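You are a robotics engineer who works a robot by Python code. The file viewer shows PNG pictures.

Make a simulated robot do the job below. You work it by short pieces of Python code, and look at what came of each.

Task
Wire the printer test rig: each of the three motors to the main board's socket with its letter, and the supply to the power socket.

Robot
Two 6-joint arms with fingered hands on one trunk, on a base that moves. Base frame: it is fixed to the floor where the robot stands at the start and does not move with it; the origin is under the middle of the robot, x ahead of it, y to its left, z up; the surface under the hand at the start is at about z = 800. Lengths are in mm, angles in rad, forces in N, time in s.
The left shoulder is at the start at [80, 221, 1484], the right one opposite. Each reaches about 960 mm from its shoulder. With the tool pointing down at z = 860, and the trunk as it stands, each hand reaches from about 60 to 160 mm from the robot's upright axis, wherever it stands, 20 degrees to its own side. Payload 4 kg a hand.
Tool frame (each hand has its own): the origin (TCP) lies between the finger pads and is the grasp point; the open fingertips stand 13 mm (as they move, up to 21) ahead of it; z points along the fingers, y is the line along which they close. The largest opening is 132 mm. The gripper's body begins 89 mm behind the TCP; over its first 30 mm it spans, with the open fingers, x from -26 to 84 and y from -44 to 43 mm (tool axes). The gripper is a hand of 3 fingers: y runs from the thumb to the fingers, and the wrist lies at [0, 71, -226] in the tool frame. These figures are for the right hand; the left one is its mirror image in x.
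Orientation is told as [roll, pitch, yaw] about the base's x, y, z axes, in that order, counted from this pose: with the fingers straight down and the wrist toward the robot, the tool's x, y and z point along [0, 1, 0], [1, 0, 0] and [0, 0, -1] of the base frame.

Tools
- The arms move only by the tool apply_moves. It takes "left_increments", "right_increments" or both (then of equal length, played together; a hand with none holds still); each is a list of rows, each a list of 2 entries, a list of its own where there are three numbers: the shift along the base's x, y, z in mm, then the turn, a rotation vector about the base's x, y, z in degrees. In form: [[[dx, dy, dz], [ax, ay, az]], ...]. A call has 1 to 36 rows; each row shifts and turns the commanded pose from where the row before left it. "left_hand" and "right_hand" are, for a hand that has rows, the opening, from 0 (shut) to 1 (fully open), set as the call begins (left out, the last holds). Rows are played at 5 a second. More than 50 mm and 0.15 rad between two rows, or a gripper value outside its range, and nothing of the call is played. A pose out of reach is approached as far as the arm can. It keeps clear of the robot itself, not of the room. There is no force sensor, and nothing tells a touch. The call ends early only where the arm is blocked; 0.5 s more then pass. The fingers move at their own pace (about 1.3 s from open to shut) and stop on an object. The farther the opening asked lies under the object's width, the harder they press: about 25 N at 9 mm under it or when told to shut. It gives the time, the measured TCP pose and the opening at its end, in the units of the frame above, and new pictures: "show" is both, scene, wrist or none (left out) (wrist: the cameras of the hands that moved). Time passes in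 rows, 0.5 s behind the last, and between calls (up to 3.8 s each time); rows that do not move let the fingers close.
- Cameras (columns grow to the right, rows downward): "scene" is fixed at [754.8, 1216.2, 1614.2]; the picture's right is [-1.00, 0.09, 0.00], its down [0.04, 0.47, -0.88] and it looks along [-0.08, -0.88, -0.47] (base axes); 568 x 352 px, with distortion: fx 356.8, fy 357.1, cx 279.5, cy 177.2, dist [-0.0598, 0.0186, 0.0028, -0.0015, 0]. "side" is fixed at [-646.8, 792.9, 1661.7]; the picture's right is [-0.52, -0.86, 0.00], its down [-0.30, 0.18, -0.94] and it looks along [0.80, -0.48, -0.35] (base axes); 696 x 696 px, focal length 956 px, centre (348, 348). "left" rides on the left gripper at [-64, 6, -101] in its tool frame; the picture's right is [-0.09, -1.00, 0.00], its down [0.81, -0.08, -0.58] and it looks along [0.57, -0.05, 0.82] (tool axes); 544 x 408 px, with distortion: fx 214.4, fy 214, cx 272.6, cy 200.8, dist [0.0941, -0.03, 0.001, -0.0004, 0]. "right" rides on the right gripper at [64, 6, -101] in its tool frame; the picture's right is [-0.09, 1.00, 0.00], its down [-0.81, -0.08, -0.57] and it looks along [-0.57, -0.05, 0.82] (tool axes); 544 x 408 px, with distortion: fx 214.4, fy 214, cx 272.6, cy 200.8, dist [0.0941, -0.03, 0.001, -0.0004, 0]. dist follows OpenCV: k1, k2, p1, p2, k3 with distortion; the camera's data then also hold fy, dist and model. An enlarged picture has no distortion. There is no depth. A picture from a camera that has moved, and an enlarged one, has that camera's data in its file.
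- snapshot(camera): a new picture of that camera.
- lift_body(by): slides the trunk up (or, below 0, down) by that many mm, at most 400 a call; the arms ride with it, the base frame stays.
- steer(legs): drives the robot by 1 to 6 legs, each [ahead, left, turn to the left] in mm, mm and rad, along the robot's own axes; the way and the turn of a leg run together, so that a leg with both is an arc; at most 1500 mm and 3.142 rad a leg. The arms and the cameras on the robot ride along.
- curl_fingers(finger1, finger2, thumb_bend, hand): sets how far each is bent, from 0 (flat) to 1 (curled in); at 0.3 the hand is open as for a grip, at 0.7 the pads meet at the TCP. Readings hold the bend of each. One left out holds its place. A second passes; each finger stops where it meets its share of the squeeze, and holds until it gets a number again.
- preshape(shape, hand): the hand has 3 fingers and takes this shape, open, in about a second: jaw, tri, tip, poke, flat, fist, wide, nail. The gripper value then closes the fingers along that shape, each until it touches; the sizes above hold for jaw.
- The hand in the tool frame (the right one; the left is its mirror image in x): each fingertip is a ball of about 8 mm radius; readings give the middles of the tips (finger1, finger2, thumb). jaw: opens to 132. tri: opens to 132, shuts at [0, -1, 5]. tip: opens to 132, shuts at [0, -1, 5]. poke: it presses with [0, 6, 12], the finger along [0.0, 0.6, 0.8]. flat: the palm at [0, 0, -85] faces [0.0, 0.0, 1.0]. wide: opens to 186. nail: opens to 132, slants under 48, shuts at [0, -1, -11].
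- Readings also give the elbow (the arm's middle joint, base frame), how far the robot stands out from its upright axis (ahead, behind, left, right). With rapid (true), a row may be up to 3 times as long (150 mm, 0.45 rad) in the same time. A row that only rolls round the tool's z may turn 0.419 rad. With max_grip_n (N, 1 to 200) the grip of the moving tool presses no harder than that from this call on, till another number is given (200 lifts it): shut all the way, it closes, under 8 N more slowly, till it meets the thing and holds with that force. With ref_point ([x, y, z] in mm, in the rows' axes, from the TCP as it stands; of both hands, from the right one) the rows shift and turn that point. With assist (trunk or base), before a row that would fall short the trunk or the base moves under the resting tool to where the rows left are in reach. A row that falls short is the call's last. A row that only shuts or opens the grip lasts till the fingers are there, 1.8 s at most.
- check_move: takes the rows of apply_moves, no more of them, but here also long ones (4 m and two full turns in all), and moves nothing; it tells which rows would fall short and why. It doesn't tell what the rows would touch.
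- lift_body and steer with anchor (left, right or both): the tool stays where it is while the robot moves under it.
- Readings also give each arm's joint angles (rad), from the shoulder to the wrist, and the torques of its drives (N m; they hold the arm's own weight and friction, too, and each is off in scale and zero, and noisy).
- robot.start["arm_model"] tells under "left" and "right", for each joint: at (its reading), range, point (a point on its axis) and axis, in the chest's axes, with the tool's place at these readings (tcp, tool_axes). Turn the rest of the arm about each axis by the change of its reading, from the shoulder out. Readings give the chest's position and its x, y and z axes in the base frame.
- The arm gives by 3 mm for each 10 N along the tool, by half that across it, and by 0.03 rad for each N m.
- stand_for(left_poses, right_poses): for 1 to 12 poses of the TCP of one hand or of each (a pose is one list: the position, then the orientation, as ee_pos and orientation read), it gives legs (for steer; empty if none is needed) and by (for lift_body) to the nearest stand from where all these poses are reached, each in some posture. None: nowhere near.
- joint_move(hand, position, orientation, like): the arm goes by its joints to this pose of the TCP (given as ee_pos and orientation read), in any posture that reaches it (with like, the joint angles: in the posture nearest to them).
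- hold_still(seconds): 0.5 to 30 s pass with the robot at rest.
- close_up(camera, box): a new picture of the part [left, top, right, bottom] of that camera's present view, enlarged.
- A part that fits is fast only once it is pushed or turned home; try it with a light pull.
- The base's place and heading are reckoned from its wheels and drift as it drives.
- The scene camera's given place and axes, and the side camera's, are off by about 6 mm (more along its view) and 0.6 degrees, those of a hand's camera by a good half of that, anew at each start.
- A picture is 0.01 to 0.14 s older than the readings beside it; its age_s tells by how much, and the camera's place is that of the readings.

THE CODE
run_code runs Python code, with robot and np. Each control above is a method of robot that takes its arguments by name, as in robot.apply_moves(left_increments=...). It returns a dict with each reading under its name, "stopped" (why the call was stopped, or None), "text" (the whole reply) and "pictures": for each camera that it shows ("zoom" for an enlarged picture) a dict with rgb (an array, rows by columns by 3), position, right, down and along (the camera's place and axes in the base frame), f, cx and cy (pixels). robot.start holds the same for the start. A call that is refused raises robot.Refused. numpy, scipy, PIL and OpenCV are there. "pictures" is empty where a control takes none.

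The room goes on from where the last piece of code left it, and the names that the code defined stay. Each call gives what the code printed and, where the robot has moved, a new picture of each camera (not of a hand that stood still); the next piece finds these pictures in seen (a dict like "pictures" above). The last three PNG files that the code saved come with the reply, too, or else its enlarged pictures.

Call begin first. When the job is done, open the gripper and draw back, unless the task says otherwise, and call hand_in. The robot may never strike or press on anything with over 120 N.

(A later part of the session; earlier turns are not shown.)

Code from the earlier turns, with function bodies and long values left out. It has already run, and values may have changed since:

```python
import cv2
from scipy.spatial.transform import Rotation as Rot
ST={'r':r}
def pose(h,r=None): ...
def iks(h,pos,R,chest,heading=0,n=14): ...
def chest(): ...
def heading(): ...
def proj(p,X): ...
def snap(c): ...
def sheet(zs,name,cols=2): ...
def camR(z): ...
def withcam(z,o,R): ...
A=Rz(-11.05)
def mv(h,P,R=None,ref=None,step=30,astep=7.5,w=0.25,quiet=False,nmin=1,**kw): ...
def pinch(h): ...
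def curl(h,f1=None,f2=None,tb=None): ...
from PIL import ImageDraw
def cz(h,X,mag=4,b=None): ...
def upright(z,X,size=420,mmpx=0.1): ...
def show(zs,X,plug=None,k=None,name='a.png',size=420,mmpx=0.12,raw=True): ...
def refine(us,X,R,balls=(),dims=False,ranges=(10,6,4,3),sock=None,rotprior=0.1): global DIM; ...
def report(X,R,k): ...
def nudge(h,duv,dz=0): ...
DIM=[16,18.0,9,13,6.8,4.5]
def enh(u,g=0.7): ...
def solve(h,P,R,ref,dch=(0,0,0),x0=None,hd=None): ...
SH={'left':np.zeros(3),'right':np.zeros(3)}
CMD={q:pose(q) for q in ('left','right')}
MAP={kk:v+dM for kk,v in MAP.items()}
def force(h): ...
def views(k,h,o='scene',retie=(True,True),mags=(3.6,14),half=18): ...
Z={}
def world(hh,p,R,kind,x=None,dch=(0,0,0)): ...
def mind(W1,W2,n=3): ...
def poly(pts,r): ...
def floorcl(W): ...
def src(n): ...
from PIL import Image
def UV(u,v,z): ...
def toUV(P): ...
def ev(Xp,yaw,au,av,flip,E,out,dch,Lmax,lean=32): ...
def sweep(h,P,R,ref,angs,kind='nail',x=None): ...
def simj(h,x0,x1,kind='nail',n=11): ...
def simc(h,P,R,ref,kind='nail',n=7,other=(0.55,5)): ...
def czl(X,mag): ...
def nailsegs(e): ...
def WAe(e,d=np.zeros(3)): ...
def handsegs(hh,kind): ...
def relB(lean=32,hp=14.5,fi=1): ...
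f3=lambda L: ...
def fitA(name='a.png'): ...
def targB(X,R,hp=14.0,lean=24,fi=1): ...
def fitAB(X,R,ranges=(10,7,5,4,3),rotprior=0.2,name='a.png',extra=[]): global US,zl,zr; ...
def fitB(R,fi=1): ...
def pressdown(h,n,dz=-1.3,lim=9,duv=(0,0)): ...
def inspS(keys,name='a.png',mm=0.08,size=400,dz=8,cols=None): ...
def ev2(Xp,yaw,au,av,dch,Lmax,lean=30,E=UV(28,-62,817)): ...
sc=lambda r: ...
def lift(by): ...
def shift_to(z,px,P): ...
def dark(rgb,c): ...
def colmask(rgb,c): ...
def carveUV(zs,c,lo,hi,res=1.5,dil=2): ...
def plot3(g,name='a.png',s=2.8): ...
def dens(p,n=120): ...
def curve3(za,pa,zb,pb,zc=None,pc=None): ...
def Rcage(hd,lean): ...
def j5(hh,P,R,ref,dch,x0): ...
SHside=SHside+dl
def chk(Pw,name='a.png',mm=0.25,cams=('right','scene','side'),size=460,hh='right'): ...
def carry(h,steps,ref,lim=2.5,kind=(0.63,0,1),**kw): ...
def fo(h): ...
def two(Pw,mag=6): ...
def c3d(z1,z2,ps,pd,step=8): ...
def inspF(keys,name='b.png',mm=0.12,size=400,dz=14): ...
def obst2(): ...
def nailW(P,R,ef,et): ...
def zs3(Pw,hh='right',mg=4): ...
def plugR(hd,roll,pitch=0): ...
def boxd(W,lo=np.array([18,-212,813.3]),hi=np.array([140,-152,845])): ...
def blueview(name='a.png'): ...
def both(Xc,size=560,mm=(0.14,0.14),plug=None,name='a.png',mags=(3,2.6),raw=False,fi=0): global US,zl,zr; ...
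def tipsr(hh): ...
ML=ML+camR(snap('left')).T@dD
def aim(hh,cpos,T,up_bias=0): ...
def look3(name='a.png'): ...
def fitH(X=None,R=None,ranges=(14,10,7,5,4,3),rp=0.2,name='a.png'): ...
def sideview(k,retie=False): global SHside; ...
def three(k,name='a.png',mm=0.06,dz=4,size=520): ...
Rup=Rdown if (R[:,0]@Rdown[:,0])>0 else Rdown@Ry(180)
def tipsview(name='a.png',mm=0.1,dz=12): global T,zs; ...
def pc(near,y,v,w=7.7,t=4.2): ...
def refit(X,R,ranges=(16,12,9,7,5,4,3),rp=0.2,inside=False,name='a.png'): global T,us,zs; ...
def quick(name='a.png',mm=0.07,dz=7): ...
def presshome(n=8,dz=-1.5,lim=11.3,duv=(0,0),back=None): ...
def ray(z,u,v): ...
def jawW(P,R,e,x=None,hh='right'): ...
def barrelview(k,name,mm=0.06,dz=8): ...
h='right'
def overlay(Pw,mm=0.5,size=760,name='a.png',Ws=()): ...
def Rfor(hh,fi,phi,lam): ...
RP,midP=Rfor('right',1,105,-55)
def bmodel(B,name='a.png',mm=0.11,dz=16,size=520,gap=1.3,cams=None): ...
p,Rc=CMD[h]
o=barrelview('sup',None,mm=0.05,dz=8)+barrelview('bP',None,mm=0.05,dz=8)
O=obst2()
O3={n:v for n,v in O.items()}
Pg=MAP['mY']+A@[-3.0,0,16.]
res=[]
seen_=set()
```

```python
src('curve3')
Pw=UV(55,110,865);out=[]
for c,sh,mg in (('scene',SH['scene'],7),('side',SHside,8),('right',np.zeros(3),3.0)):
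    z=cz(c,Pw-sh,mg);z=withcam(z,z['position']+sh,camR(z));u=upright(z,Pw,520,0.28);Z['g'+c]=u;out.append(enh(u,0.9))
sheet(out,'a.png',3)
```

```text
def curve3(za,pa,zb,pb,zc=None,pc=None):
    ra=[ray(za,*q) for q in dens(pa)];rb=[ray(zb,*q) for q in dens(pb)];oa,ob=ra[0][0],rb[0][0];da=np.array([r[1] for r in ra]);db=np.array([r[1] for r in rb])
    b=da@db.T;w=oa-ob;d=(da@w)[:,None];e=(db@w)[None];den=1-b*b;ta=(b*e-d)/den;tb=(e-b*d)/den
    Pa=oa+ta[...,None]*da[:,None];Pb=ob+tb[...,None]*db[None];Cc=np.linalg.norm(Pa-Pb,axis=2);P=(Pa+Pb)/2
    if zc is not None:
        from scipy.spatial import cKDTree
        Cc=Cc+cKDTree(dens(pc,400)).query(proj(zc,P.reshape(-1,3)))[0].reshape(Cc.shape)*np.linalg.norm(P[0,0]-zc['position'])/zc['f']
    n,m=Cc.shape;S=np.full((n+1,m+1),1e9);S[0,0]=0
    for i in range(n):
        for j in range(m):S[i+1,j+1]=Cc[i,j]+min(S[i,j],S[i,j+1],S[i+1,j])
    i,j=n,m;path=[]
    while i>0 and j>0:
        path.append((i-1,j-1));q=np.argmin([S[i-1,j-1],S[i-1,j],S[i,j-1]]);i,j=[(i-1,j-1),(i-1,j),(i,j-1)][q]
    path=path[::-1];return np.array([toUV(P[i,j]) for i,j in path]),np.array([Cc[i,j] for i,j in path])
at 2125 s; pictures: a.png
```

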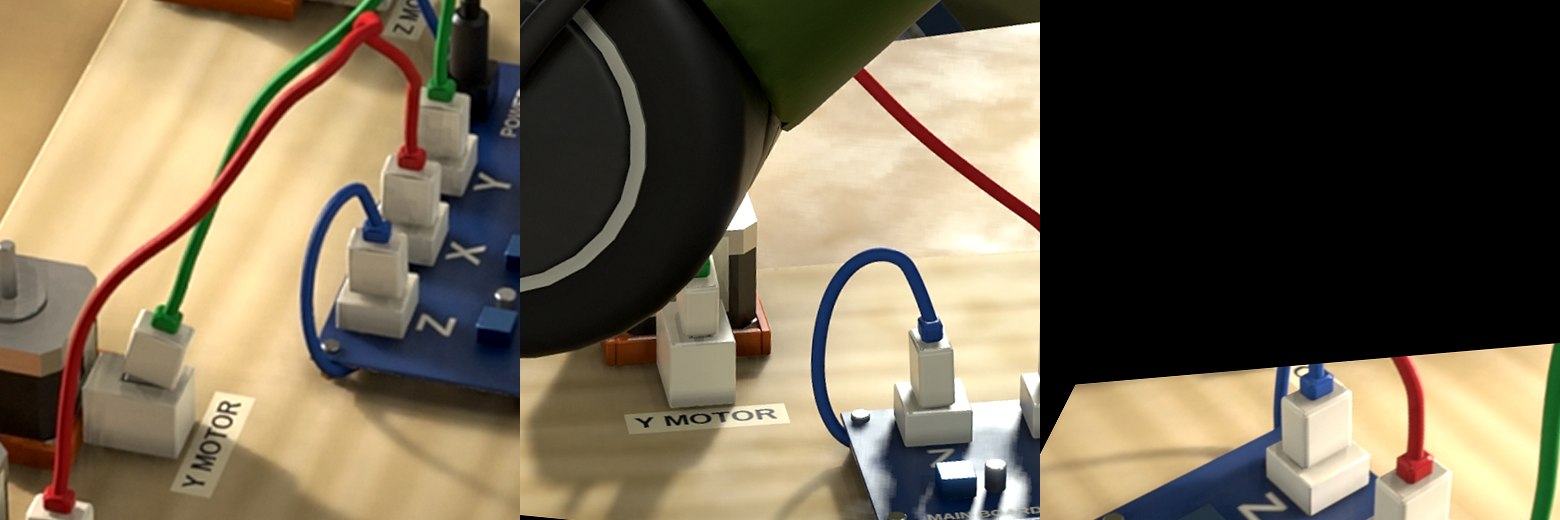

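```python
cv,er=curve3(Z['gscene'],np.array([(377,222),(367,200),(355,188),(335,203),(315,238),(306,290),(310,335),(322,365),(340,375)],float),Z['gside'],np.array([(928,318),(916,280),(900,258),(880,254),(850,268),(828,305),(819,355),(824,405),(846,440)],float)-[520,0])
print(cv[::len(cv)//10].round(),er[::len(cv)//10].round(1))
BLOOP=[UV(*q) for q in cv[::len(cv)//8]];O3['blueloop']=poly(BLOOP,2.0)
res=[]
for hh in ('right','left'):
  for fi in (0,1):
    for phi in (70,80,90,100,110,250,260,270,280,290):
      for lam in (-85,-75,-65,-55,-45,-35,35,45,55,65,75,85):
       R,mid_=Rfor(hh,fi,phi,lam)
       if (A.T@R[:,2])[0]<0: continue
       for idle in (0.63,0.55,0.45,0.3):
        cs=[]
        zmin=min(min(a[2],b[2])-r for v in world(hh,Pg-R@mid_,R,(idle,5,fi)).values() for a,b,r in v)
        if zmin<820: continue
        for back,e in ((0,0),(0,4),(15,4),(35,4),(60,4)):
            p=Pg-R@mid_-R[:,2]*back;W=world(hh,p,R,(idle,e,fi));cs.append(mind(W,O3,1)[0]+(back,))
        res.append((float(min(cs)[0]),hh,fi,phi,lam,idle,min(cs)[1:],round(zmin)))
seen_=set();n=0
for r in sorted(res,reverse=True):
    c,hh,fi,phi,lam,idle=r[:6]
    if (hh,fi,phi,lam) in seen_ or n>40: continue
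    n+=1;seen_.add((hh,fi,phi,lam));R,mid_=Rfor(hh,fi,phi,lam);p=Pg-R@mid_;out=[]
    for dy in (0,100):
        dch=np.array([0,dy,0.]);s=iks(hh,p,R,chest()+dch,heading(),n=5)
        for x in s:
            W=world(hh,p,R,(idle,3,fi),x,dch);f=floorcl(W);cc=mind({n:W[n] for n in('fore','upper')},O3,1)[0]
            if abs(x[3])<1.7: out.append((dy,x.round(2).tolist(),float(f[0]),f[1]))
    print(r,'zt',(A.T@R[:,2]).round(2),'xt',(A.T@R[:,0]).round(2),out)
```

```text
[[ 31.  72. 856.]
 [ 33.  74. 865.]
 [ 36.  79. 872.]
 [ 38.  86. 872.]
 [ 41.  92. 868.]
 [ 43.  95. 861.]
 [ 44.  98. 853.]
 [ 44. 100. 844.]
 [ 43. 100. 835.]
 [ 40.  99. 826.]
 [ 38.  95. 818.]] [0.  0.  0.5 0.2 0.3 0.  0.3 0.  0.3 0.1 0.1]
(6.3, 'right', 1, 70, -75, 0.3, ('th', 'mY', 0), 831) zt [ 0.9  -0.36 -0.26] xt [0.4  0.4  0.83] []
(3.2, 'right', 1, 80, -75, 0.45, ('f1', 'green', 35), 831) zt [ 0.94 -0.2  -0.26] xt [0.32 0.46 0.83] []
(0.5, 'right', 0, 250, 55, 0.63, ('th', 'blueloop', 0), 838) zt [ 0.78 -0.25 -0.57] xt [-0.3   0.65 -0.69] []
(-0.2, 'right', 1, 90, -65, 0.45, ('f1', 'green', 0), 836) zt [ 0.91 -0.03 -0.42] xt [0.38 0.51 0.77] [(100, [-0.68, 0.73, 0.26, -0.69, -0.15, 2.21], 23.3, 'th')]
(-0.2, 'right', 0, 250, 65, 0.63, ('th', 'blueloop', 0), 831) zt [ 0.86 -0.28 -0.42] xt [-0.18  0.61 -0.77] []
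(-0.2, 'left', 1, 250, 65, 0.63, ('th', 'blueloop', 0), 836) zt [ 0.86 -0.28 -0.42] xt [-0.18  0.61 -0.77] [(0, [0.31, 0.45, 0.78, 0.92, -1.37, -0.4], 23.3, 'th'), (100, [0.11, 0.37, 0.91, 0.94, -1.25, -0.24], 23.3, 'th')]
(-0.2, 'left', 0, 90, -65, 0.45, ('f2', 'green', 0), 831) zt [ 0.91 -0.03 -0.42] xt [0.38 0.51 0.77] [(0, [0.0, 0.16, 1.2, -0.7, -0.68, -0.5], 18.0, 'cam'), (100, [-0.23, 0.2, 1.16, -0.83, -0.83, -0.25], 18.0, 'cam')]
(-0.2, 'left', 0, 70, -65, 0.3, ('f2', 'red', 60), 831) zt [ 0.84 -0.34 -0.42] xt [0.53 0.35 0.77] [(0, [0.16, 0.2, 1.15, -0.08, -0.47, -1.35], 18.0, 'cam'), (100, [-0.07, 0.19, 1.16, -0.43, -0.53, -0.89], 18.0, 'cam')]
(-0.5, 'right', 1, 90, -75, 0.45, ('f2', 'blueloop', 0), 831) zt [ 0.97 -0.03 -0.26] xt [0.24 0.51 0.83] []
(-1.0, 'left', 1, 250, 75, 0.63, ('th', 'blueloop', 0), 831) zt [ 0.92 -0.3  -0.26] xt [-0.05  0.56 -0.83] [(0, [0.34, 0.48, 0.6, 1.09, -1.3, -0.66], 18.2, 'th'), (100, [0.14, 0.37, 0.79, 1.13, -1.17, -0.51], 18.2, 'th')]
(-1.8, 'right', 1, 250, 45, 0.63, ('box', 'red', 35), 823) zt [ 0.68 -0.21 -0.71] xt [-0.73 -0.28 -0.62] []
(-2.0, 'right', 1, 100, -65, 0.55, ('f1', 'green', 35), 836) zt [ 0.9   0.12 -0.42] xt [0.28 0.57 0.77] [(100, [-0.62, 0.56, 0.59, 0.31, -0.28, 1.08], 23.3, 'th')]
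(-2.0, 'left', 0, 100, -65, 0.55, ('f2', 'green', 35), 831) zt [ 0.9   0.12 -0.42] xt [0.28 0.57 0.77] [(0, [-0.08, 0.18, 1.18, -0.84, -0.86, -0.24], 18.0, 'cam'), (100, [-0.3, 0.24, 1.09, -0.9, -1.01, -0.04], 18.0, 'cam')]
(-2.1, 'right', 1, 80, -65, 0.45, ('f1', 'green', 0), 836) zt [ 0.89 -0.19 -0.42] xt [0.46 0.44 0.77] []
(-2.1, 'left', 0, 80, -65, 0.45, ('f2', 'green', 0), 831) zt [ 0.89 -0.19 -0.42] xt [0.46 0.44 0.77] [(0, [0.08, 0.17, 1.19, -0.45, -0.54, -0.86], 18.0, 'cam'), (100, [-0.15, 0.18, 1.18, -0.69, -0.67, -0.52], 18.0, 'cam')]
(-2.6, 'right', 1, 260, 45, 0.63, ('th', 'red', 35), 823) zt [ 0.7  -0.09 -0.71] xt [-0.68 -0.4  -0.62] []
(-2.6, 'left', 1, 70, -45, 0.63, ('th', 'red', 60), 823) zt [ 0.65 -0.27 -0.71] xt [ 0.39 -0.68  0.62] [(100, [-0.07, 0.19, 1.17, -0.77, -0.17, -1.62], 9.2, 'f1')]
(-3.6, 'left', 1, 80, -45, 0.63, ('box', 'red', 0), 823) zt [ 0.69 -0.16 -0.71] xt [ 0.5  -0.61  0.62] [(0, [0.08, 0.17, 1.19, -0.82, -0.19, -1.57], 9.2, 'f1'), (100, [-0.15, 0.18, 1.18, -1.2, -0.38, -1.12], 9.2, 'f1')]
(-4.7, 'left', 1, 250, 55, 0.63, ('cam', 'red', 0), 838) zt [ 0.78 -0.25 -0.57] xt [-0.3   0.65 -0.69] [(0, [0.27, 0.47, 0.85, 0.77, -1.46, -0.19], 25.6, 'th'), (100, [0.08, 0.4, 0.96, 0.79, -1.35, -0.03], 25.6, 'th')]
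(-6.0, 'right', 0, 260, 55, 0.63, ('th', 'blueloop', 0), 838) zt [ 0.81 -0.11 -0.57] xt [-0.41  0.59 -0.69] []
(-6.0, 'left', 1, 260, 55, 0.63, ('th', 'blueloop', 0), 838) zt [ 0.81 -0.11 -0.57] xt [-0.41  0.59 -0.69] [(0, [0.24, 0.37, 1.0, 0.79, -1.35, -0.01], 25.6, 'th'), (100, [0.04, 0.32, 1.07, 0.78, -1.23, 0.16], 25.6, 'th')]
(-6.7, 'right', 1, 110, -65, 0.63, ('f1', 'green', 35), 836) zt [ 0.86  0.28 -0.42] xt [0.18 0.61 0.77] [(100, [-0.56, 0.51, 0.68, 0.7, -0.42, 0.58], 23.3, 'th')]
(-6.7, 'left', 0, 110, -65, 0.63, ('f2', 'green', 35), 831) zt [ 0.86  0.28 -0.42] xt [0.18 0.61 0.77] [(0, [-0.15, 0.23, 1.12, -0.91, -1.03, -0.03], 18.0, 'cam'), (100, [-0.36, 0.31, 0.99, -0.93, -1.17, 0.14], 18.0, 'cam')]
(-7.1, 'right', 0, 260, 65, 0.63, ('th', 'blueloop', 0), 831) zt [ 0.9  -0.12 -0.42] xt [-0.28  0.57 -0.77] []
(-7.1, 'left', 1, 260, 65, 0.63, ('th', 'blueloop', 0), 836) zt [ 0.9  -0.12 -0.42] xt [-0.28  0.57 -0.77] [(0, [0.27, 0.33, 0.96, 0.93, -1.25, -0.22], 23.3, 'th'), (100, [0.06, 0.28, 1.04, 0.93, -1.1, -0.06], 23.3, 'th')]
(-7.4, 'right', 1, 100, -75, 0.63, ('f2', 'blueloop', 0), 831) zt [ 0.96  0.13 -0.26] xt [0.15 0.54 0.83] [(100, [-0.65, 0.67, 0.26, -0.04, 0.09, 1.35], 18.2, 'th')]
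(-7.5, 'left', 1, 260, 45, 0.63, ('neck', 'red', 0), 838) zt [ 0.7  -0.09 -0.71] xt [-0.52  0.61 -0.6 ] [(0, [0.2, 0.44, 0.98, 0.67, -1.46, 0.16], 25.8, 'th'), (100, [0.01, 0.4, 1.04, 0.67, -1.36, 0.32], 25.8, 'th')]
(-7.7, 'right', 0, 90, -45, 0.63, ('cam', 'red', 0), 823) zt [ 0.71 -0.03 -0.71] xt [ 0.6  -0.51  0.62] [(100, [-0.68, 0.73, 0.27, 0.88, 0.34, 1.67], 9.2, 'f2')]
(-7.9, 'left', 1, 260, 75, 0.63, ('th', 'blueloop', 0), 831) zt [ 0.96 -0.13 -0.26] xt [-0.15  0.54 -0.83] [(0, [0.29, 0.33, 0.84, 1.12, -1.17, -0.48], 18.2, 'th'), (100, [0.08, 0.27, 0.94, 1.14, -1.0, -0.35], 18.2, 'th')]
(-8.0, 'right', 0, 290, 55, 0.63, ('th', 'blueloop', 0), 838) zt [ 0.76  0.31 -0.57] xt [-0.65  0.31 -0.69] []
(-8.3, 'right', 0, 100, -45, 0.63, ('cam', 'green', 0), 823) zt [ 0.7   0.09 -0.71] xt [ 0.68 -0.4   0.62] [(100, [-0.62, 0.56, 0.59, 0.44, 0.1, 2.0], 9.2, 'f2')]
(-8.3, 'left', 0, 90, -55, 0.3, ('f2', 'green', 0), 838) zt [ 0.82 -0.03 -0.57] xt [0.51 0.51 0.69] [(0, [-0.01, 0.21, 1.23, -0.59, -0.89, -0.69], 25.6, 'th'), (100, [-0.23, 0.25, 1.18, -0.69, -1.01, -0.47], 25.6, 'th')]
(-8.5, 'right', 1, 70, -65, 0.55, ('cam', 'red', 0), 836) zt [ 0.84 -0.34 -0.42] xt [0.53 0.35 0.77] []
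(-9.0, 'right', 0, 280, 55, 0.63, ('th', 'blueloop', 0), 838) zt [ 0.8   0.18 -0.57] xt [-0.59  0.41 -0.69] []
(-9.0, 'left', 0, 100, -55, 0.63, ('f2', 'green', 0), 838) zt [ 0.81  0.11 -0.57] xt [0.41 0.59 0.69] [(0, [-0.07, 0.23, 1.2, -0.7, -1.03, -0.46], 25.6, 'th'), (100, [-0.29, 0.29, 1.12, -0.75, -1.15, -0.27], 25.6, 'th')]
(-9.2, 'left', 0, 70, -55, 0.3, ('f2', 'green', 0), 838) zt [ 0.76 -0.31 -0.57] xt [0.65 0.31 0.69] [(0, [0.12, 0.24, 1.2, -0.22, -0.69, -1.31], 25.6, 'th'), (100, [-0.1, 0.24, 1.2, -0.42, -0.76, -1.0], 25.6, 'th')]
(-9.3, 'left', 1, 90, -45, 0.63, ('box', 'red', 0), 823) zt [ 0.71 -0.03 -0.71] xt [ 0.6  -0.51  0.62] [(0, [0.0, 0.16, 1.2, -1.2, -0.41, -1.11], 9.2, 'f1'), (100, [-0.23, 0.2, 1.16, -1.3, -0.62, -0.95], 9.2, 'f1')]
(-9.6, 'left', 1, 270, 75, 0.63, ('th', 'blueloop', 15), 831) zt [ 0.97  0.03 -0.26] xt [-0.24  0.51 -0.83] [(0, [0.23, 0.24, 0.99, 1.13, -0.99, -0.33], 18.2, 'th'), (100, [0.0, 0.2, 1.04, 1.12, -0.8, -0.19], 18.2, 'th')]
(-9.9, 'left', 0, 110, -55, 0.55, ('f2', 'red', 35), 838) zt [ 0.78  0.25 -0.57] xt [0.3  0.65 0.69] [(0, [-0.13, 0.28, 1.14, -0.76, -1.17, -0.25], 25.6, 'th'), (100, [-0.33, 0.36, 1.03, -0.78, -1.29, -0.08], 25.6, 'th')]
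(-10.1, 'right', 0, 270, 65, 0.63, ('th', 'blueloop', 0), 831) zt [ 0.91  0.03 -0.42] xt [-0.38  0.51 -0.77] []
(-10.1, 'left', 1, 270, 65, 0.63, ('th', 'blueloop', 0), 836) zt [ 0.91  0.03 -0.42] xt [-0.38  0.51 -0.77] [(0, [0.21, 0.25, 1.08, 0.92, -1.1, -0.04], 23.3, 'th'), (100, [-0.01, 0.22, 1.12, 0.89, -0.93, 0.13], 23.3, 'th')]
at 2125 s; pictures: none, as the robot has not moved
```

```python
mv('right',UV(-110,-260,1010),RP,ref=midP,step=30)
h='left';k='mY'
O3['pcb']=[(UV(u_,-60,817),UV(u_,92,817),5) for u_ in (-20,-10,0,10,20,30,38)]+[(UV(0,0,826),UV(0,76,826),8)]
res=[]
for phi in (70,75,80,85,90):
  for lam in (-70,-66,-62,-58):
    R,mid_=Rfor('left',0,phi,lam);zh=R[:,2]*[1,1,0];zh/=np.linalg.norm(zh)
    for idle in (0.55,0.45,0.3,0.15):
        cs=[]
        for back,e in ((0,0),(0,4),(15,4),(30,4),(50,4),(80,4)):
            p=Pg-R@mid_-zh*back+[0,0,back*0.1];W=world('left',p,R,(idle,e,0));c=mind(W,O3,1)[0];cs.append((float(c[0]),)+c[1:]+(back,))
        res.append((min(cs)[0],phi,lam,idle,sorted(cs)[:3]))
for r in sorted(res,reverse=True)[:16]:print(r)
```

```text
right pinch [ 609.52  -74.7  1017.61] read-cmd [-0.59 -0.71 -0.19] q [-0.204, -0.461, 0.0, 2.367, 0.503, -1.319, 0.911]
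(5.3, 75, -70, 0.3, [(5.3, 'f2', 'green', 0), (5.3, 'f2', 'green', 0), (7.2, 'f2', 'red', 30)])
(4.6, 80, -70, 0.3, [(4.6, 'f2', 'red', 30), (5.1, 'f2', 'green', 0), (5.1, 'f2', 'green', 0)])
(4.5, 70, -70, 0.3, [(4.5, 'f2', 'green', 0), (4.5, 'f2', 'green', 0), (8.3, 'f2', 'green', 15)])
(3.0, 85, -70, 0.45, [(3.0, 'f2', 'green', 0), (3.0, 'f2', 'green', 0), (4.9, 'f1', 'blueloop', 15)])
(2.5, 85, -70, 0.3, [(2.5, 'f2', 'red', 30), (3.5, 'f2', 'red', 0), (3.5, 'f2', 'red', 0)])
(1.8, 85, -66, 0.3, [(1.8, 'f2', 'red', 15), (1.9, 'f2', 'red', 30), (2.2, 'f2', 'green', 0)])
(1.7, 80, -70, 0.45, [(1.7, 'f2', 'green', 0), (1.7, 'f2', 'green', 0), (3.8, 'f2', 'green', 15)])
(1.5, 70, -66, 0.3, [(1.5, 'f2', 'green', 0), (1.5, 'f2', 'green', 0), (6.2, 'f2', 'green', 15)])
(1.4, 80, -66, 0.3, [(1.4, 'f2', 'green', 0), (1.4, 'f2', 'green', 0), (4.4, 'f2', 'red', 30)])
(1.1, 90, -70, 0.45, [(1.1, 'f1', 'blueloop', 0), (2.1, 'f1', 'blueloop', 0), (2.1, 'f1', 'blueloop', 15)])
(0.9, 75, -66, 0.3, [(0.9, 'f2', 'green', 0), (0.9, 'f2', 'green', 0), (6.6, 'f2', 'red', 30)])
(0.6, 90, -66, 0.45, [(0.6, 'f2', 'green', 0), (0.6, 'f2', 'green', 0), (2.8, 'f1', 'blueloop', 15)])
(0.4, 75, -70, 0.45, [(0.4, 'f2', 'green', 0), (0.4, 'f2', 'green', 0), (2.7, 'f2', 'green', 15)])
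(-0.1, 90, -70, 0.3, [(-0.1, 'f2', 'red', 30), (1.1, 'f1', 'blueloop', 0), (1.1, 'f2', 'red', 50)])
(-0.5, 70, -70, 0.45, [(-0.5, 'f2', 'green', 0), (-0.5, 'f2', 'green', 0), (1.9, 'f2', 'green', 15)])
(-0.6, 85, -66, 0.45, [(-0.6, 'f2', 'green', 0), (-0.6, 'f2', 'green', 0), (3.9, 'f2', 'green', 15)])
at 2127 s; pictures: scene, right, side
```

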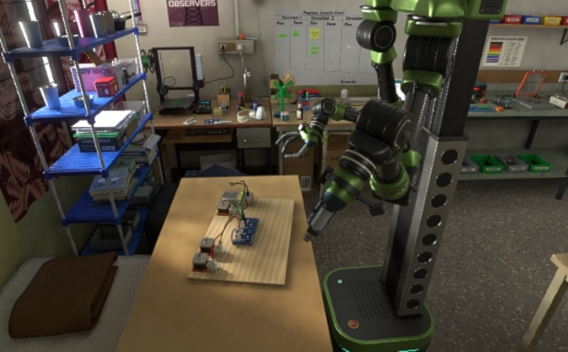

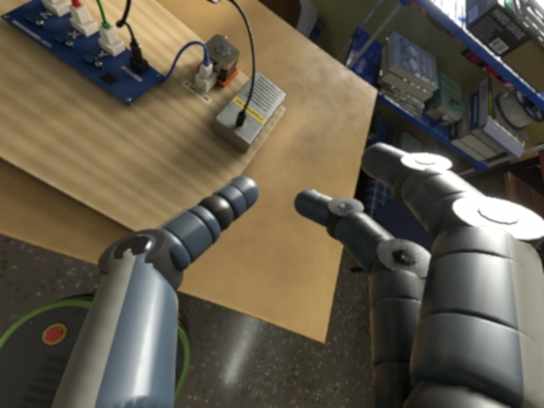

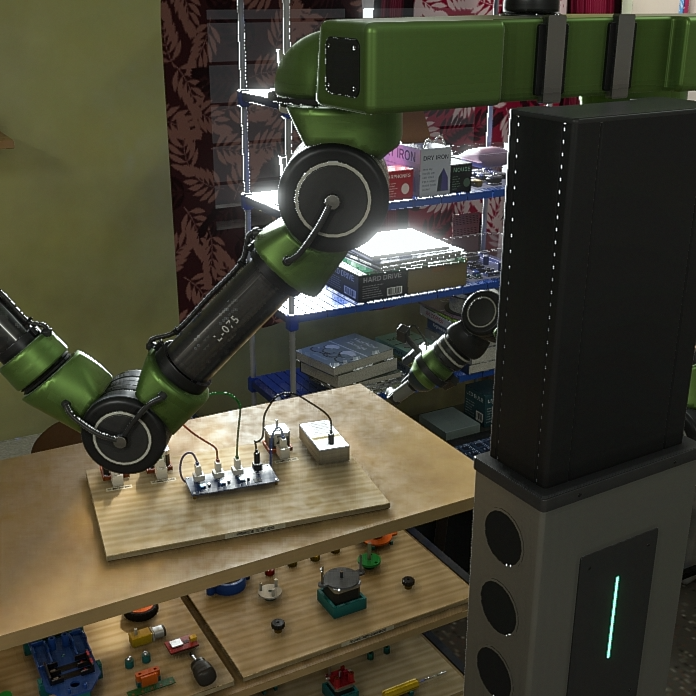

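```python
RG,midG=Rfor('left',0,84,-67);zh=RG[:,2]*[1,1,0];zh/=np.linalg.norm(zh);kindG=(0.3,4,0)
Pa=Pg-zh*150+A@[0,40,0]+[0,0,90];Pb=Pg-zh*90+[0,0,15]
print(toUV(Pa),Pa)
s=[x for x in iks('left',Pa-RG@midG,RG,chest(),heading()) if abs(x[3])<1.7];print(s)
print(simc('left',Pa,RG,midG,kindG,9,(0.45,6,1)))
x=s[0]
for Pn in (Pa,(Pa+Pb)/2,Pb,(Pb+Pg)/2,Pg,Pg+[3,0,-10]):
    x=solve('left',Pn,RG,midG,x0=x);W=world('left',Pn-RG@midG,RG,kindG,x);print(x.round(2),mind(W,O3,2),floorcl(W))
print(CMD['left'],ST['r']['left_bend'])
```

```text
[-68.71 194.09 938.6 ] [732.88 355.25 938.6 ]
[array([ 0.37, -0.2 ,  1.84, -0.07, -0.73, -1.33])]
0.12 [ 0.94  0.5   1.91  0.27 -1.63 -2.63] rig 351.2 ('f2', 'red') other 325.7 ('upper', 'upper') floor 355.0 f1
0.25 [ 0.9   0.37  1.97  0.26 -1.56 -2.49] rig 300.7 ('f2', 'red') other 325.7 ('upper', 'upper') floor 322.7 f1
0.38 [ 0.84  0.25  2.01  0.25 -1.46 -2.35] rig 251.4 ('f2', 'red') other 325.7 ('upper', 'upper') floor 290.6 f1
0.5 [ 0.78  0.13  2.03  0.22 -1.35 -2.2 ] rig 203.6 ('f2', 'red') other 325.7 ('upper', 'upper') floor 245.3 f1
0.62 [ 0.7   0.02  2.03  0.19 -1.21 -2.04] rig 158.0 ('f2', 'red') other 325.0 ('upper', 'palm') floor 213.5 f1
0.75 [ 0.61 -0.08  1.99  0.14 -1.05 -1.85] rig 115.9 ('f2', 'red') other 320.9 ('upper', 'palm') floor 181.7 f1
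0.88 [ 0.5  -0.15  1.93  0.06 -0.89 -1.63] rig 81.2 ('f2', 'red') other 325.0 ('upper', 'fore') floor 148.0 th
1.0 [ 0.37 -0.2   1.84 -0.07 -0.73 -1.33] rig 60.7 ('f2', 'red') other 315.5 ('fore', 'palm') floor 112.3 th
True
[ 0.37 -0.2   1.84 -0.07 -0.73 -1.33] [(np.float64(64.2), 'f2', 'red'), (np.float64(78.4), 'f2', 'green')] (np.float64(112.3), 'th')
[ 0.26 -0.15  1.69 -0.23 -0.65 -1.13] [(np.float64(39.4), 'f2', 'red'), (np.float64(42.6), 'f2', 'green')] (np.float64(66.0), 'cam')
[ 0.15 -0.08  1.51 -0.41 -0.57 -0.9 ] [(np.float64(19.4), 'f2', 'red'), (np.float64(32.3), 'f2', 'green')] (np.float64(28.5), 'cam')
[ 0.1   0.03  1.36 -0.5  -0.57 -0.78] [(np.float64(1.2), 'f2', 'red'), (np.float64(16.6), 'f2', 'green')] (np.float64(21.0), 'cam')
[ 0.05  0.16  1.19 -0.59 -0.55 -0.66] [(np.float64(2.9), 'f2', 'green'), (np.float64(3.2), 'f2', 'red')] (np.float64(13.5), 'cam')
[ 0.05  0.18  1.13 -0.63 -0.52 -0.62] [(np.float64(1.5), 'f1', 'blueloop'), (np.float64(6.3), 'f2', 'green')] (np.float64(3.5), 'cam')
(array([ 638.28,  681.42, 1204.77]), array([[ 0.78, -0.5 ,  0.37],
       [-0.45, -0.87, -0.21],
       [ 0.42, -0.  , -0.91]])) [0.62, 0.6, 0.63]
at 2127 s; pictures: none, as the robot has not moved
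```

```python
CMD['left']=pose('left')
mv('left',Pa,RG,ref=midG,step=35,astep=6)
curl('left',f1=0.635,f2=0.35,tb=0.66)
mv('left',Pb+[0,0,8],RG,ref=midG,step=20)
overlay(UV(40,120,890),0.4,Ws=[world('left',*CMD['left'],kindG)])
Image.fromarray(cv2.resize(snap('left')['rgb'],None,fx=2,fy=2,interpolation=cv2.INTER_CUBIC)).save('b.png')
```

```text
left pinch [738.9  360.94 947.58] read-cmd [-0.13 -0.37  1.07] q [0.375, -0.209, 0.0, 1.861, -0.07, -0.735, -1.335]
left tips [[-12.1, 20.8, 4.6], [12.4, 65.9, 4.8], [0.7, -16.3, 5.0]] [0.63, 0.35, 0.65]
left pinch [787.69 302.02 880.5 ] read-cmd [-0.51  0.09  0.77] q [0.15, -0.103, 0.0, 1.564, -0.415, -0.604, -0.895]
at 2134 s; pictures: scene, left, side, a.png, b.png
```

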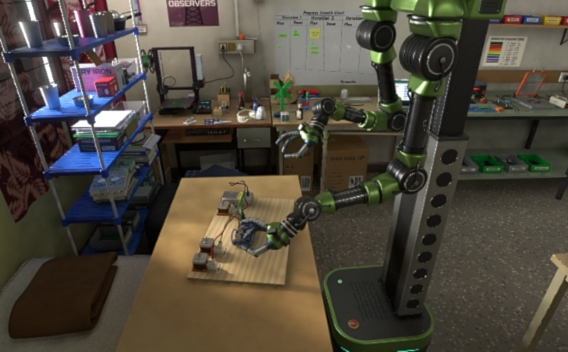

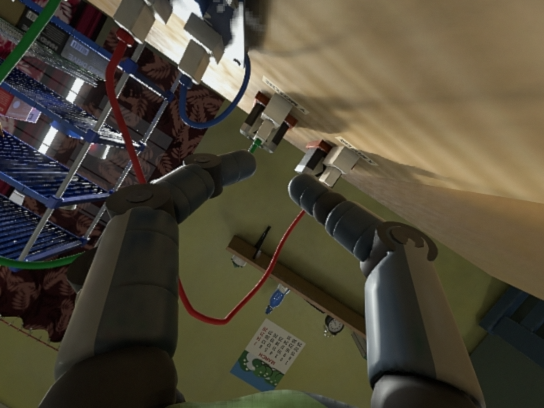

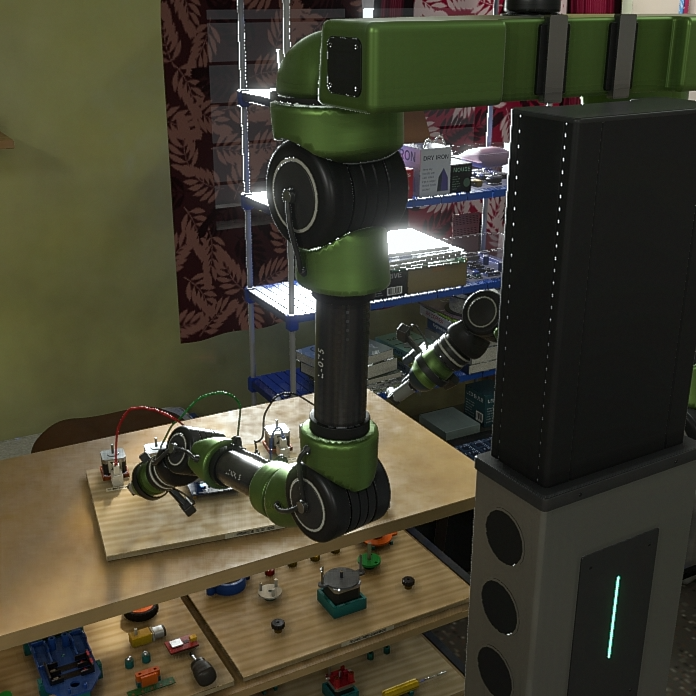

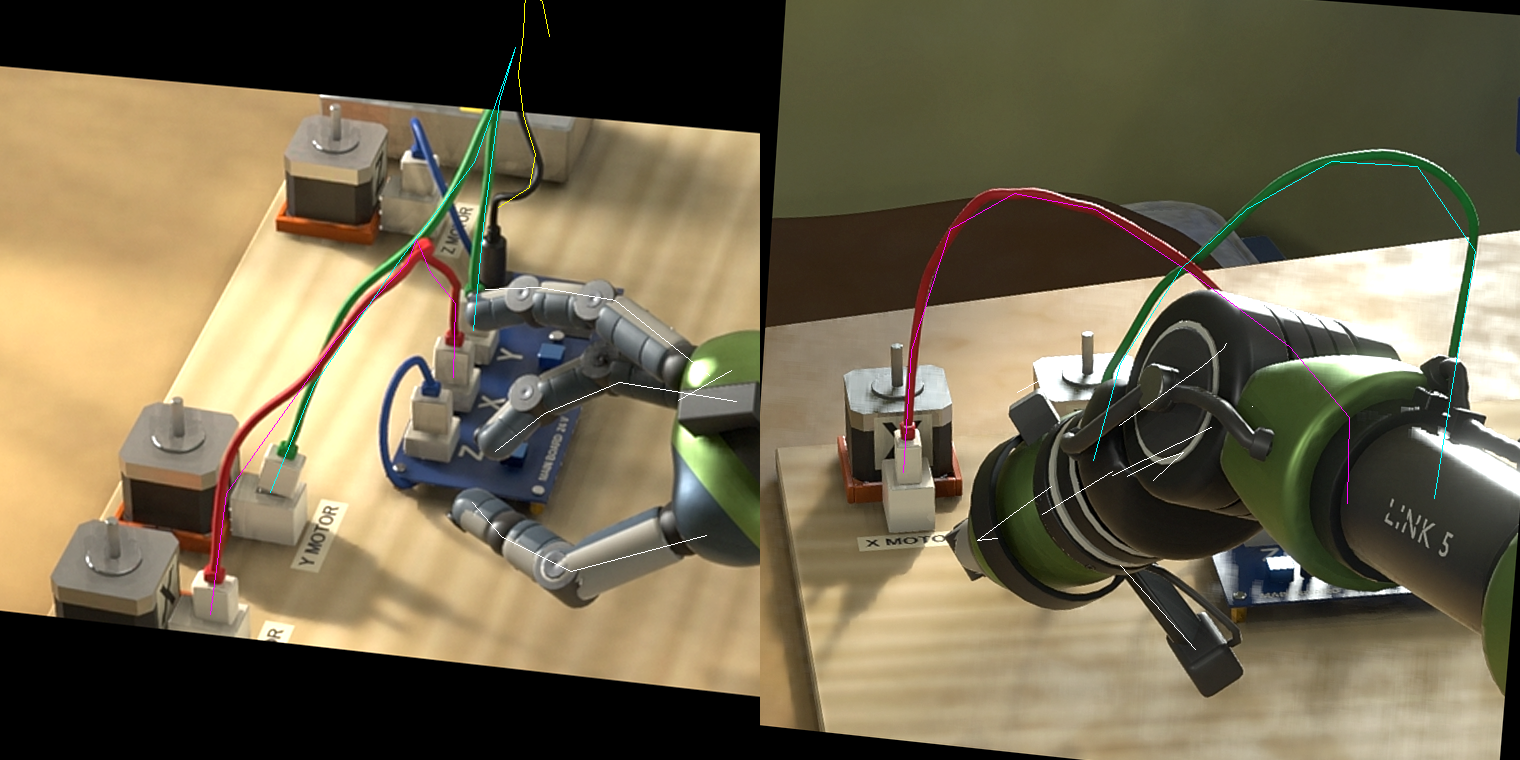

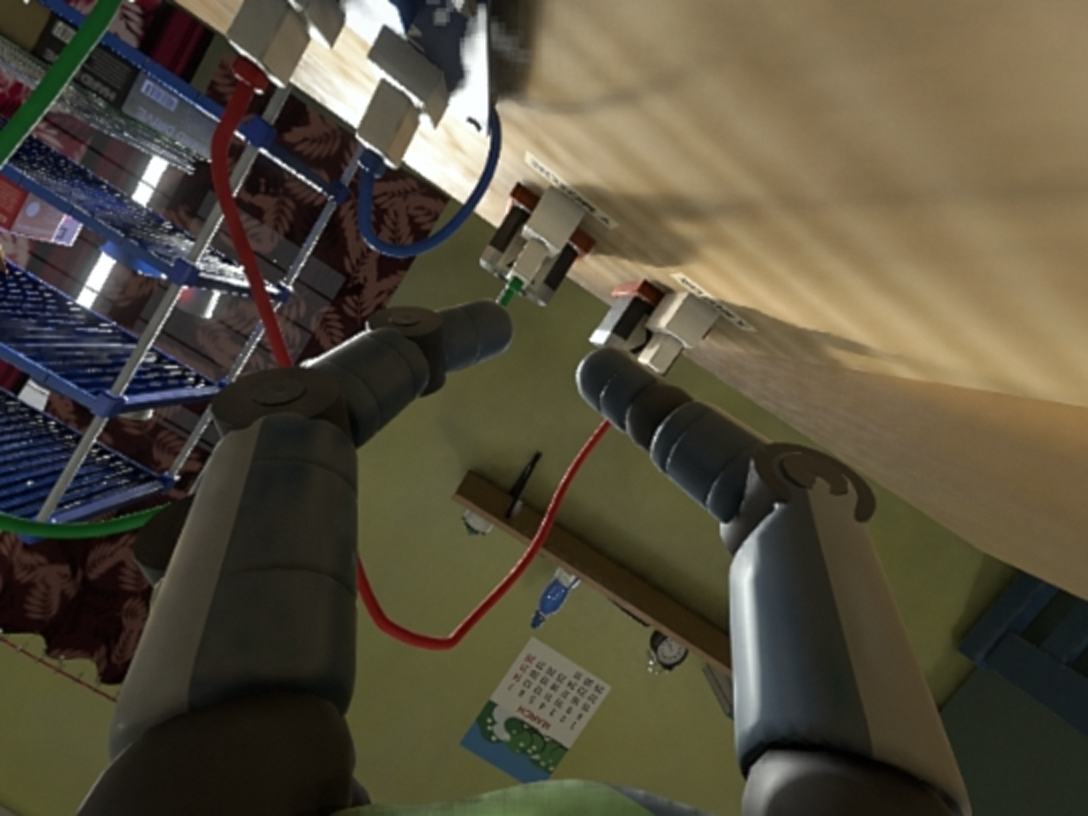

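```python
z=snap('left');im=Image.fromarray(cv2.resize(enh(z,0.7),None,fx=2,fy=2,interpolation=cv2.INTER_CUBIC));d=ImageDraw.Draw(im)
for n,col in (('red',(255,0,255)),('green',(0,255,255)),('blueloop',(255,255,0))):
    for a,b,r in O3[n]: d.line([tuple(q*2) for q in proj(z,np.linspace(a,b,6))],fill=col)
im.save('a.png')
print(DIM);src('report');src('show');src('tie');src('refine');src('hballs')
zs=views(k,h,retie=(False,False),mags=(6,14));sheet([enh(upright(z,MAP[k]+[0,0,10],520,0.1),0.7) for z in zs],'b.png',2)
```

```text
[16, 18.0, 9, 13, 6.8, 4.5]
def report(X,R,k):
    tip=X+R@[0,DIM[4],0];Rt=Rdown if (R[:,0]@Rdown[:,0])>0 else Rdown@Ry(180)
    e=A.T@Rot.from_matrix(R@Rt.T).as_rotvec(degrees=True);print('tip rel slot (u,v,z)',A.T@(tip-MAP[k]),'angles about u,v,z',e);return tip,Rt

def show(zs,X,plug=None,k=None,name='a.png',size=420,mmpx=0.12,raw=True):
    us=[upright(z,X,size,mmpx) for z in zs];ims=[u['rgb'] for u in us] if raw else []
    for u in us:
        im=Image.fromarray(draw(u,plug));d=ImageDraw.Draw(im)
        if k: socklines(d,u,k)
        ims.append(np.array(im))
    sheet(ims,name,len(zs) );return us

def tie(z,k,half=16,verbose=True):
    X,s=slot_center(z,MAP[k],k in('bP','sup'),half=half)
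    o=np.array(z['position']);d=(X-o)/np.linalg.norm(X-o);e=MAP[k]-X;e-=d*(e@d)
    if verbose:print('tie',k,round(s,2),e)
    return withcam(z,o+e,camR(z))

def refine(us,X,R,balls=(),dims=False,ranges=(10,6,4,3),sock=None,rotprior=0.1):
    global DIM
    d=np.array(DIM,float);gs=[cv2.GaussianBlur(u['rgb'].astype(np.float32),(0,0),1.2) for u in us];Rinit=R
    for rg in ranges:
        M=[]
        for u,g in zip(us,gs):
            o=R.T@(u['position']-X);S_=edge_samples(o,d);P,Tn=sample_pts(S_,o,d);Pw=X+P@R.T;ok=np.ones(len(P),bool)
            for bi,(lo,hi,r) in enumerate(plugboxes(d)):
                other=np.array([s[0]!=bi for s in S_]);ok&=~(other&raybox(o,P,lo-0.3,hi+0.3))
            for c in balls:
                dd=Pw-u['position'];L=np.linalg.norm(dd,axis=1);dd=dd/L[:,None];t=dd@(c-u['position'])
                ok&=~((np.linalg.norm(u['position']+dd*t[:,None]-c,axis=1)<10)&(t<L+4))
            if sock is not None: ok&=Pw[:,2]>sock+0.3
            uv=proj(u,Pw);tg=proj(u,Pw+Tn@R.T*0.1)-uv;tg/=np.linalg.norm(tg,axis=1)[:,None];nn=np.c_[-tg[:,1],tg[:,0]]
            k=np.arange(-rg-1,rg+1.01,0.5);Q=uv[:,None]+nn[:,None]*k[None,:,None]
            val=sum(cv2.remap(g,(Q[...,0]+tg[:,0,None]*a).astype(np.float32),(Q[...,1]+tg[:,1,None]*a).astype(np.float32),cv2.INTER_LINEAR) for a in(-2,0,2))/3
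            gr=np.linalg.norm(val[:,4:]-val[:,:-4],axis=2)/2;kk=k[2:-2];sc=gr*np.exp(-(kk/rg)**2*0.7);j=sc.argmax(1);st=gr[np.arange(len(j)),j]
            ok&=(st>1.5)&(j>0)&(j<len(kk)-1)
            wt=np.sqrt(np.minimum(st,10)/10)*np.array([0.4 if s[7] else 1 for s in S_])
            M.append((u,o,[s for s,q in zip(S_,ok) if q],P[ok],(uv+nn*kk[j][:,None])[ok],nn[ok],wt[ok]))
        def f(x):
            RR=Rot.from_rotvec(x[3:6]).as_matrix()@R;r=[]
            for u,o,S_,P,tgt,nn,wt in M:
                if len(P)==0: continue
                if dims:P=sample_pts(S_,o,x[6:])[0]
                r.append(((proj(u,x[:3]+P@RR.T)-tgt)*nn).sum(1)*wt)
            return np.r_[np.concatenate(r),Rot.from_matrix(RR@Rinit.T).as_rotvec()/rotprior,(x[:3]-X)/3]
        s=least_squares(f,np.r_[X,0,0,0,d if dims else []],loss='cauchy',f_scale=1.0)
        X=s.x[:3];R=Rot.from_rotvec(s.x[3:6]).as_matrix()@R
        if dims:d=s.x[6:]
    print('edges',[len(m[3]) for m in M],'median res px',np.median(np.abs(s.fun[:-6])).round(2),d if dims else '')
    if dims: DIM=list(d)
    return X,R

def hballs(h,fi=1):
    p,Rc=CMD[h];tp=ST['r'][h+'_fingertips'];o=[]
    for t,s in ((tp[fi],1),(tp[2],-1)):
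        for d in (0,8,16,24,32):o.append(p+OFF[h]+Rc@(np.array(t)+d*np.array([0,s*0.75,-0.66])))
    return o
at 2134 s; pictures: a.png, b.png
```

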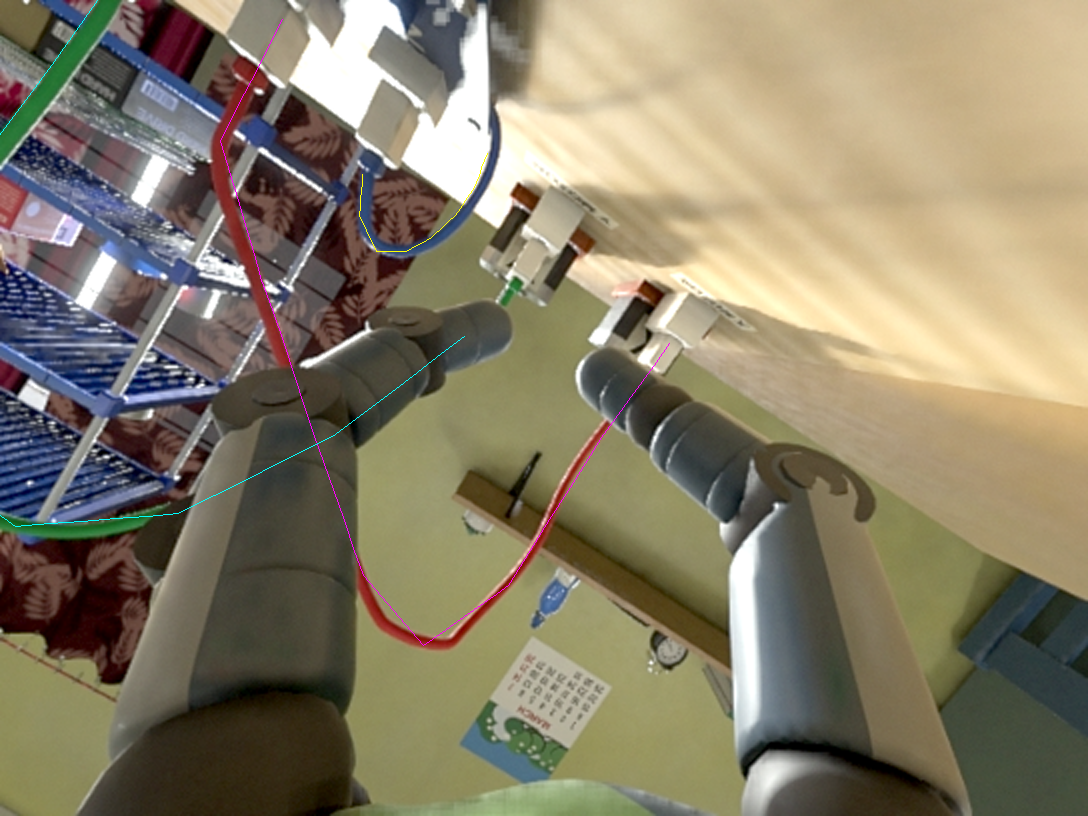

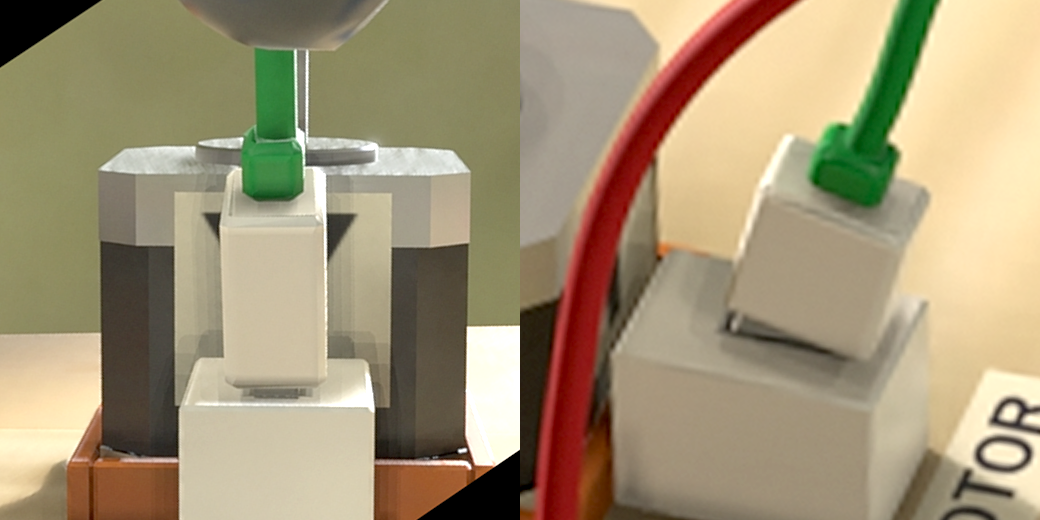

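```python
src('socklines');print(SH)
R=Rot.from_rotvec(A@np.array([0,-13,0.]),degrees=True).as_matrix()@Rup;X=MAP[k]+A@[-0.8,0,3.3]
zs=views(k,h,retie=(False,False),mags=(6,14));us=show(zs,MAP[k]+[0,0,8],(X,R),k,size=640,mmpx=0.08,raw=False)
```

```text
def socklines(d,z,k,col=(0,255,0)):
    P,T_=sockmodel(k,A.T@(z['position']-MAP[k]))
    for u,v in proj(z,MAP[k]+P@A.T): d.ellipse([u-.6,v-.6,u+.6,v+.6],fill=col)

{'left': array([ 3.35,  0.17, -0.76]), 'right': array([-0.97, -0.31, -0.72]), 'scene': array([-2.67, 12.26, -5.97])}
at 2134 s; pictures: a.png
```

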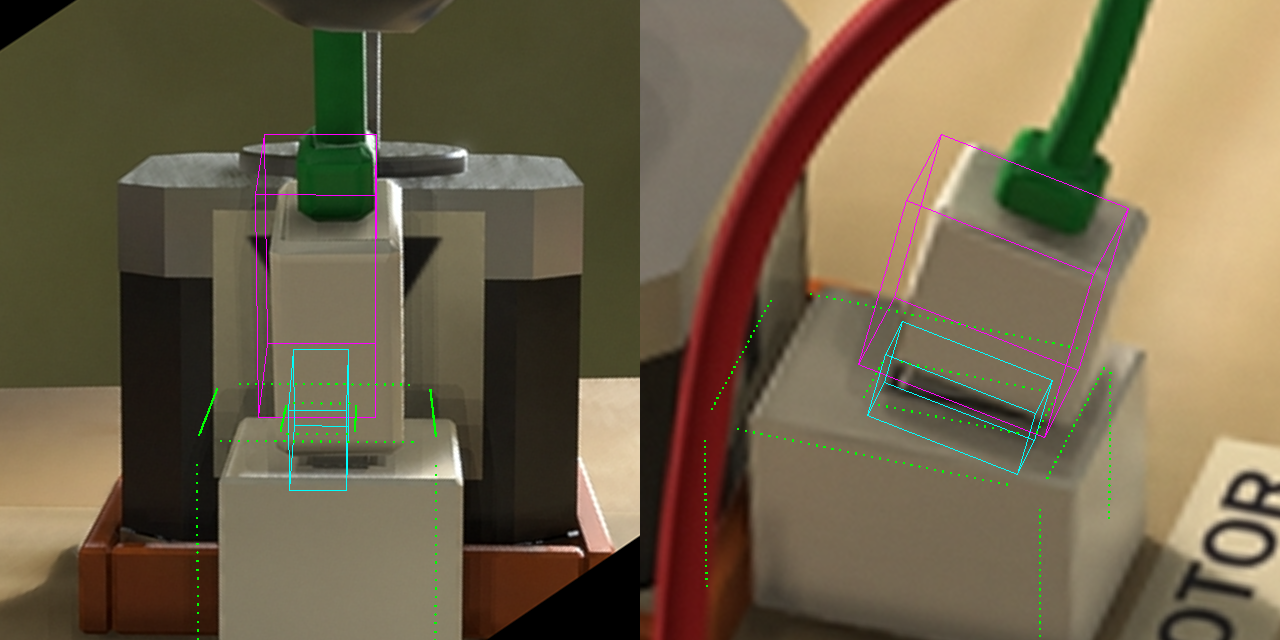

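```python
SH['left']=SH['left']-1.9*us[0]['right']-2.8*us[0]['down'];SH['scene']=SH['scene']-2.9*us[1]['right']+0.25*us[1]['down']
zs=views(k,h,retie=(False,False),mags=(6,14))
X,R=refine([upright(z,MAP[k]+[0,0,10],500,0.11) for z in zs],X,R,(),ranges=(12,9,7,5,4,3),rotprior=0.2,sock=MAP[k][2]);report(X,R,k);print('front',A.T@(X-MAP[k]))
us=show(zs,MAP[k]+[0,0,8],(X,R),k,size=640,mmpx=0.08,raw=False)
print(SH, A.T@(SH['left']-camR(snap('left'))@ML))
```

```text
edges [108, 117] median res px 0.41 
tip rel slot (u,v,z) [ 0.52 -0.06 -3.91] angles about u,v,z [ -0.6  -12.12  -4.54]
front [-0.9   0.07  2.74]
{'left': array([4.03, 1.98, 2.02]), 'right': array([-0.97, -0.31, -0.72]), 'scene': array([ 0.19, 12.77, -6.17])} [3.27 4.95 1.07]
at 2134 s; pictures: a.png
```

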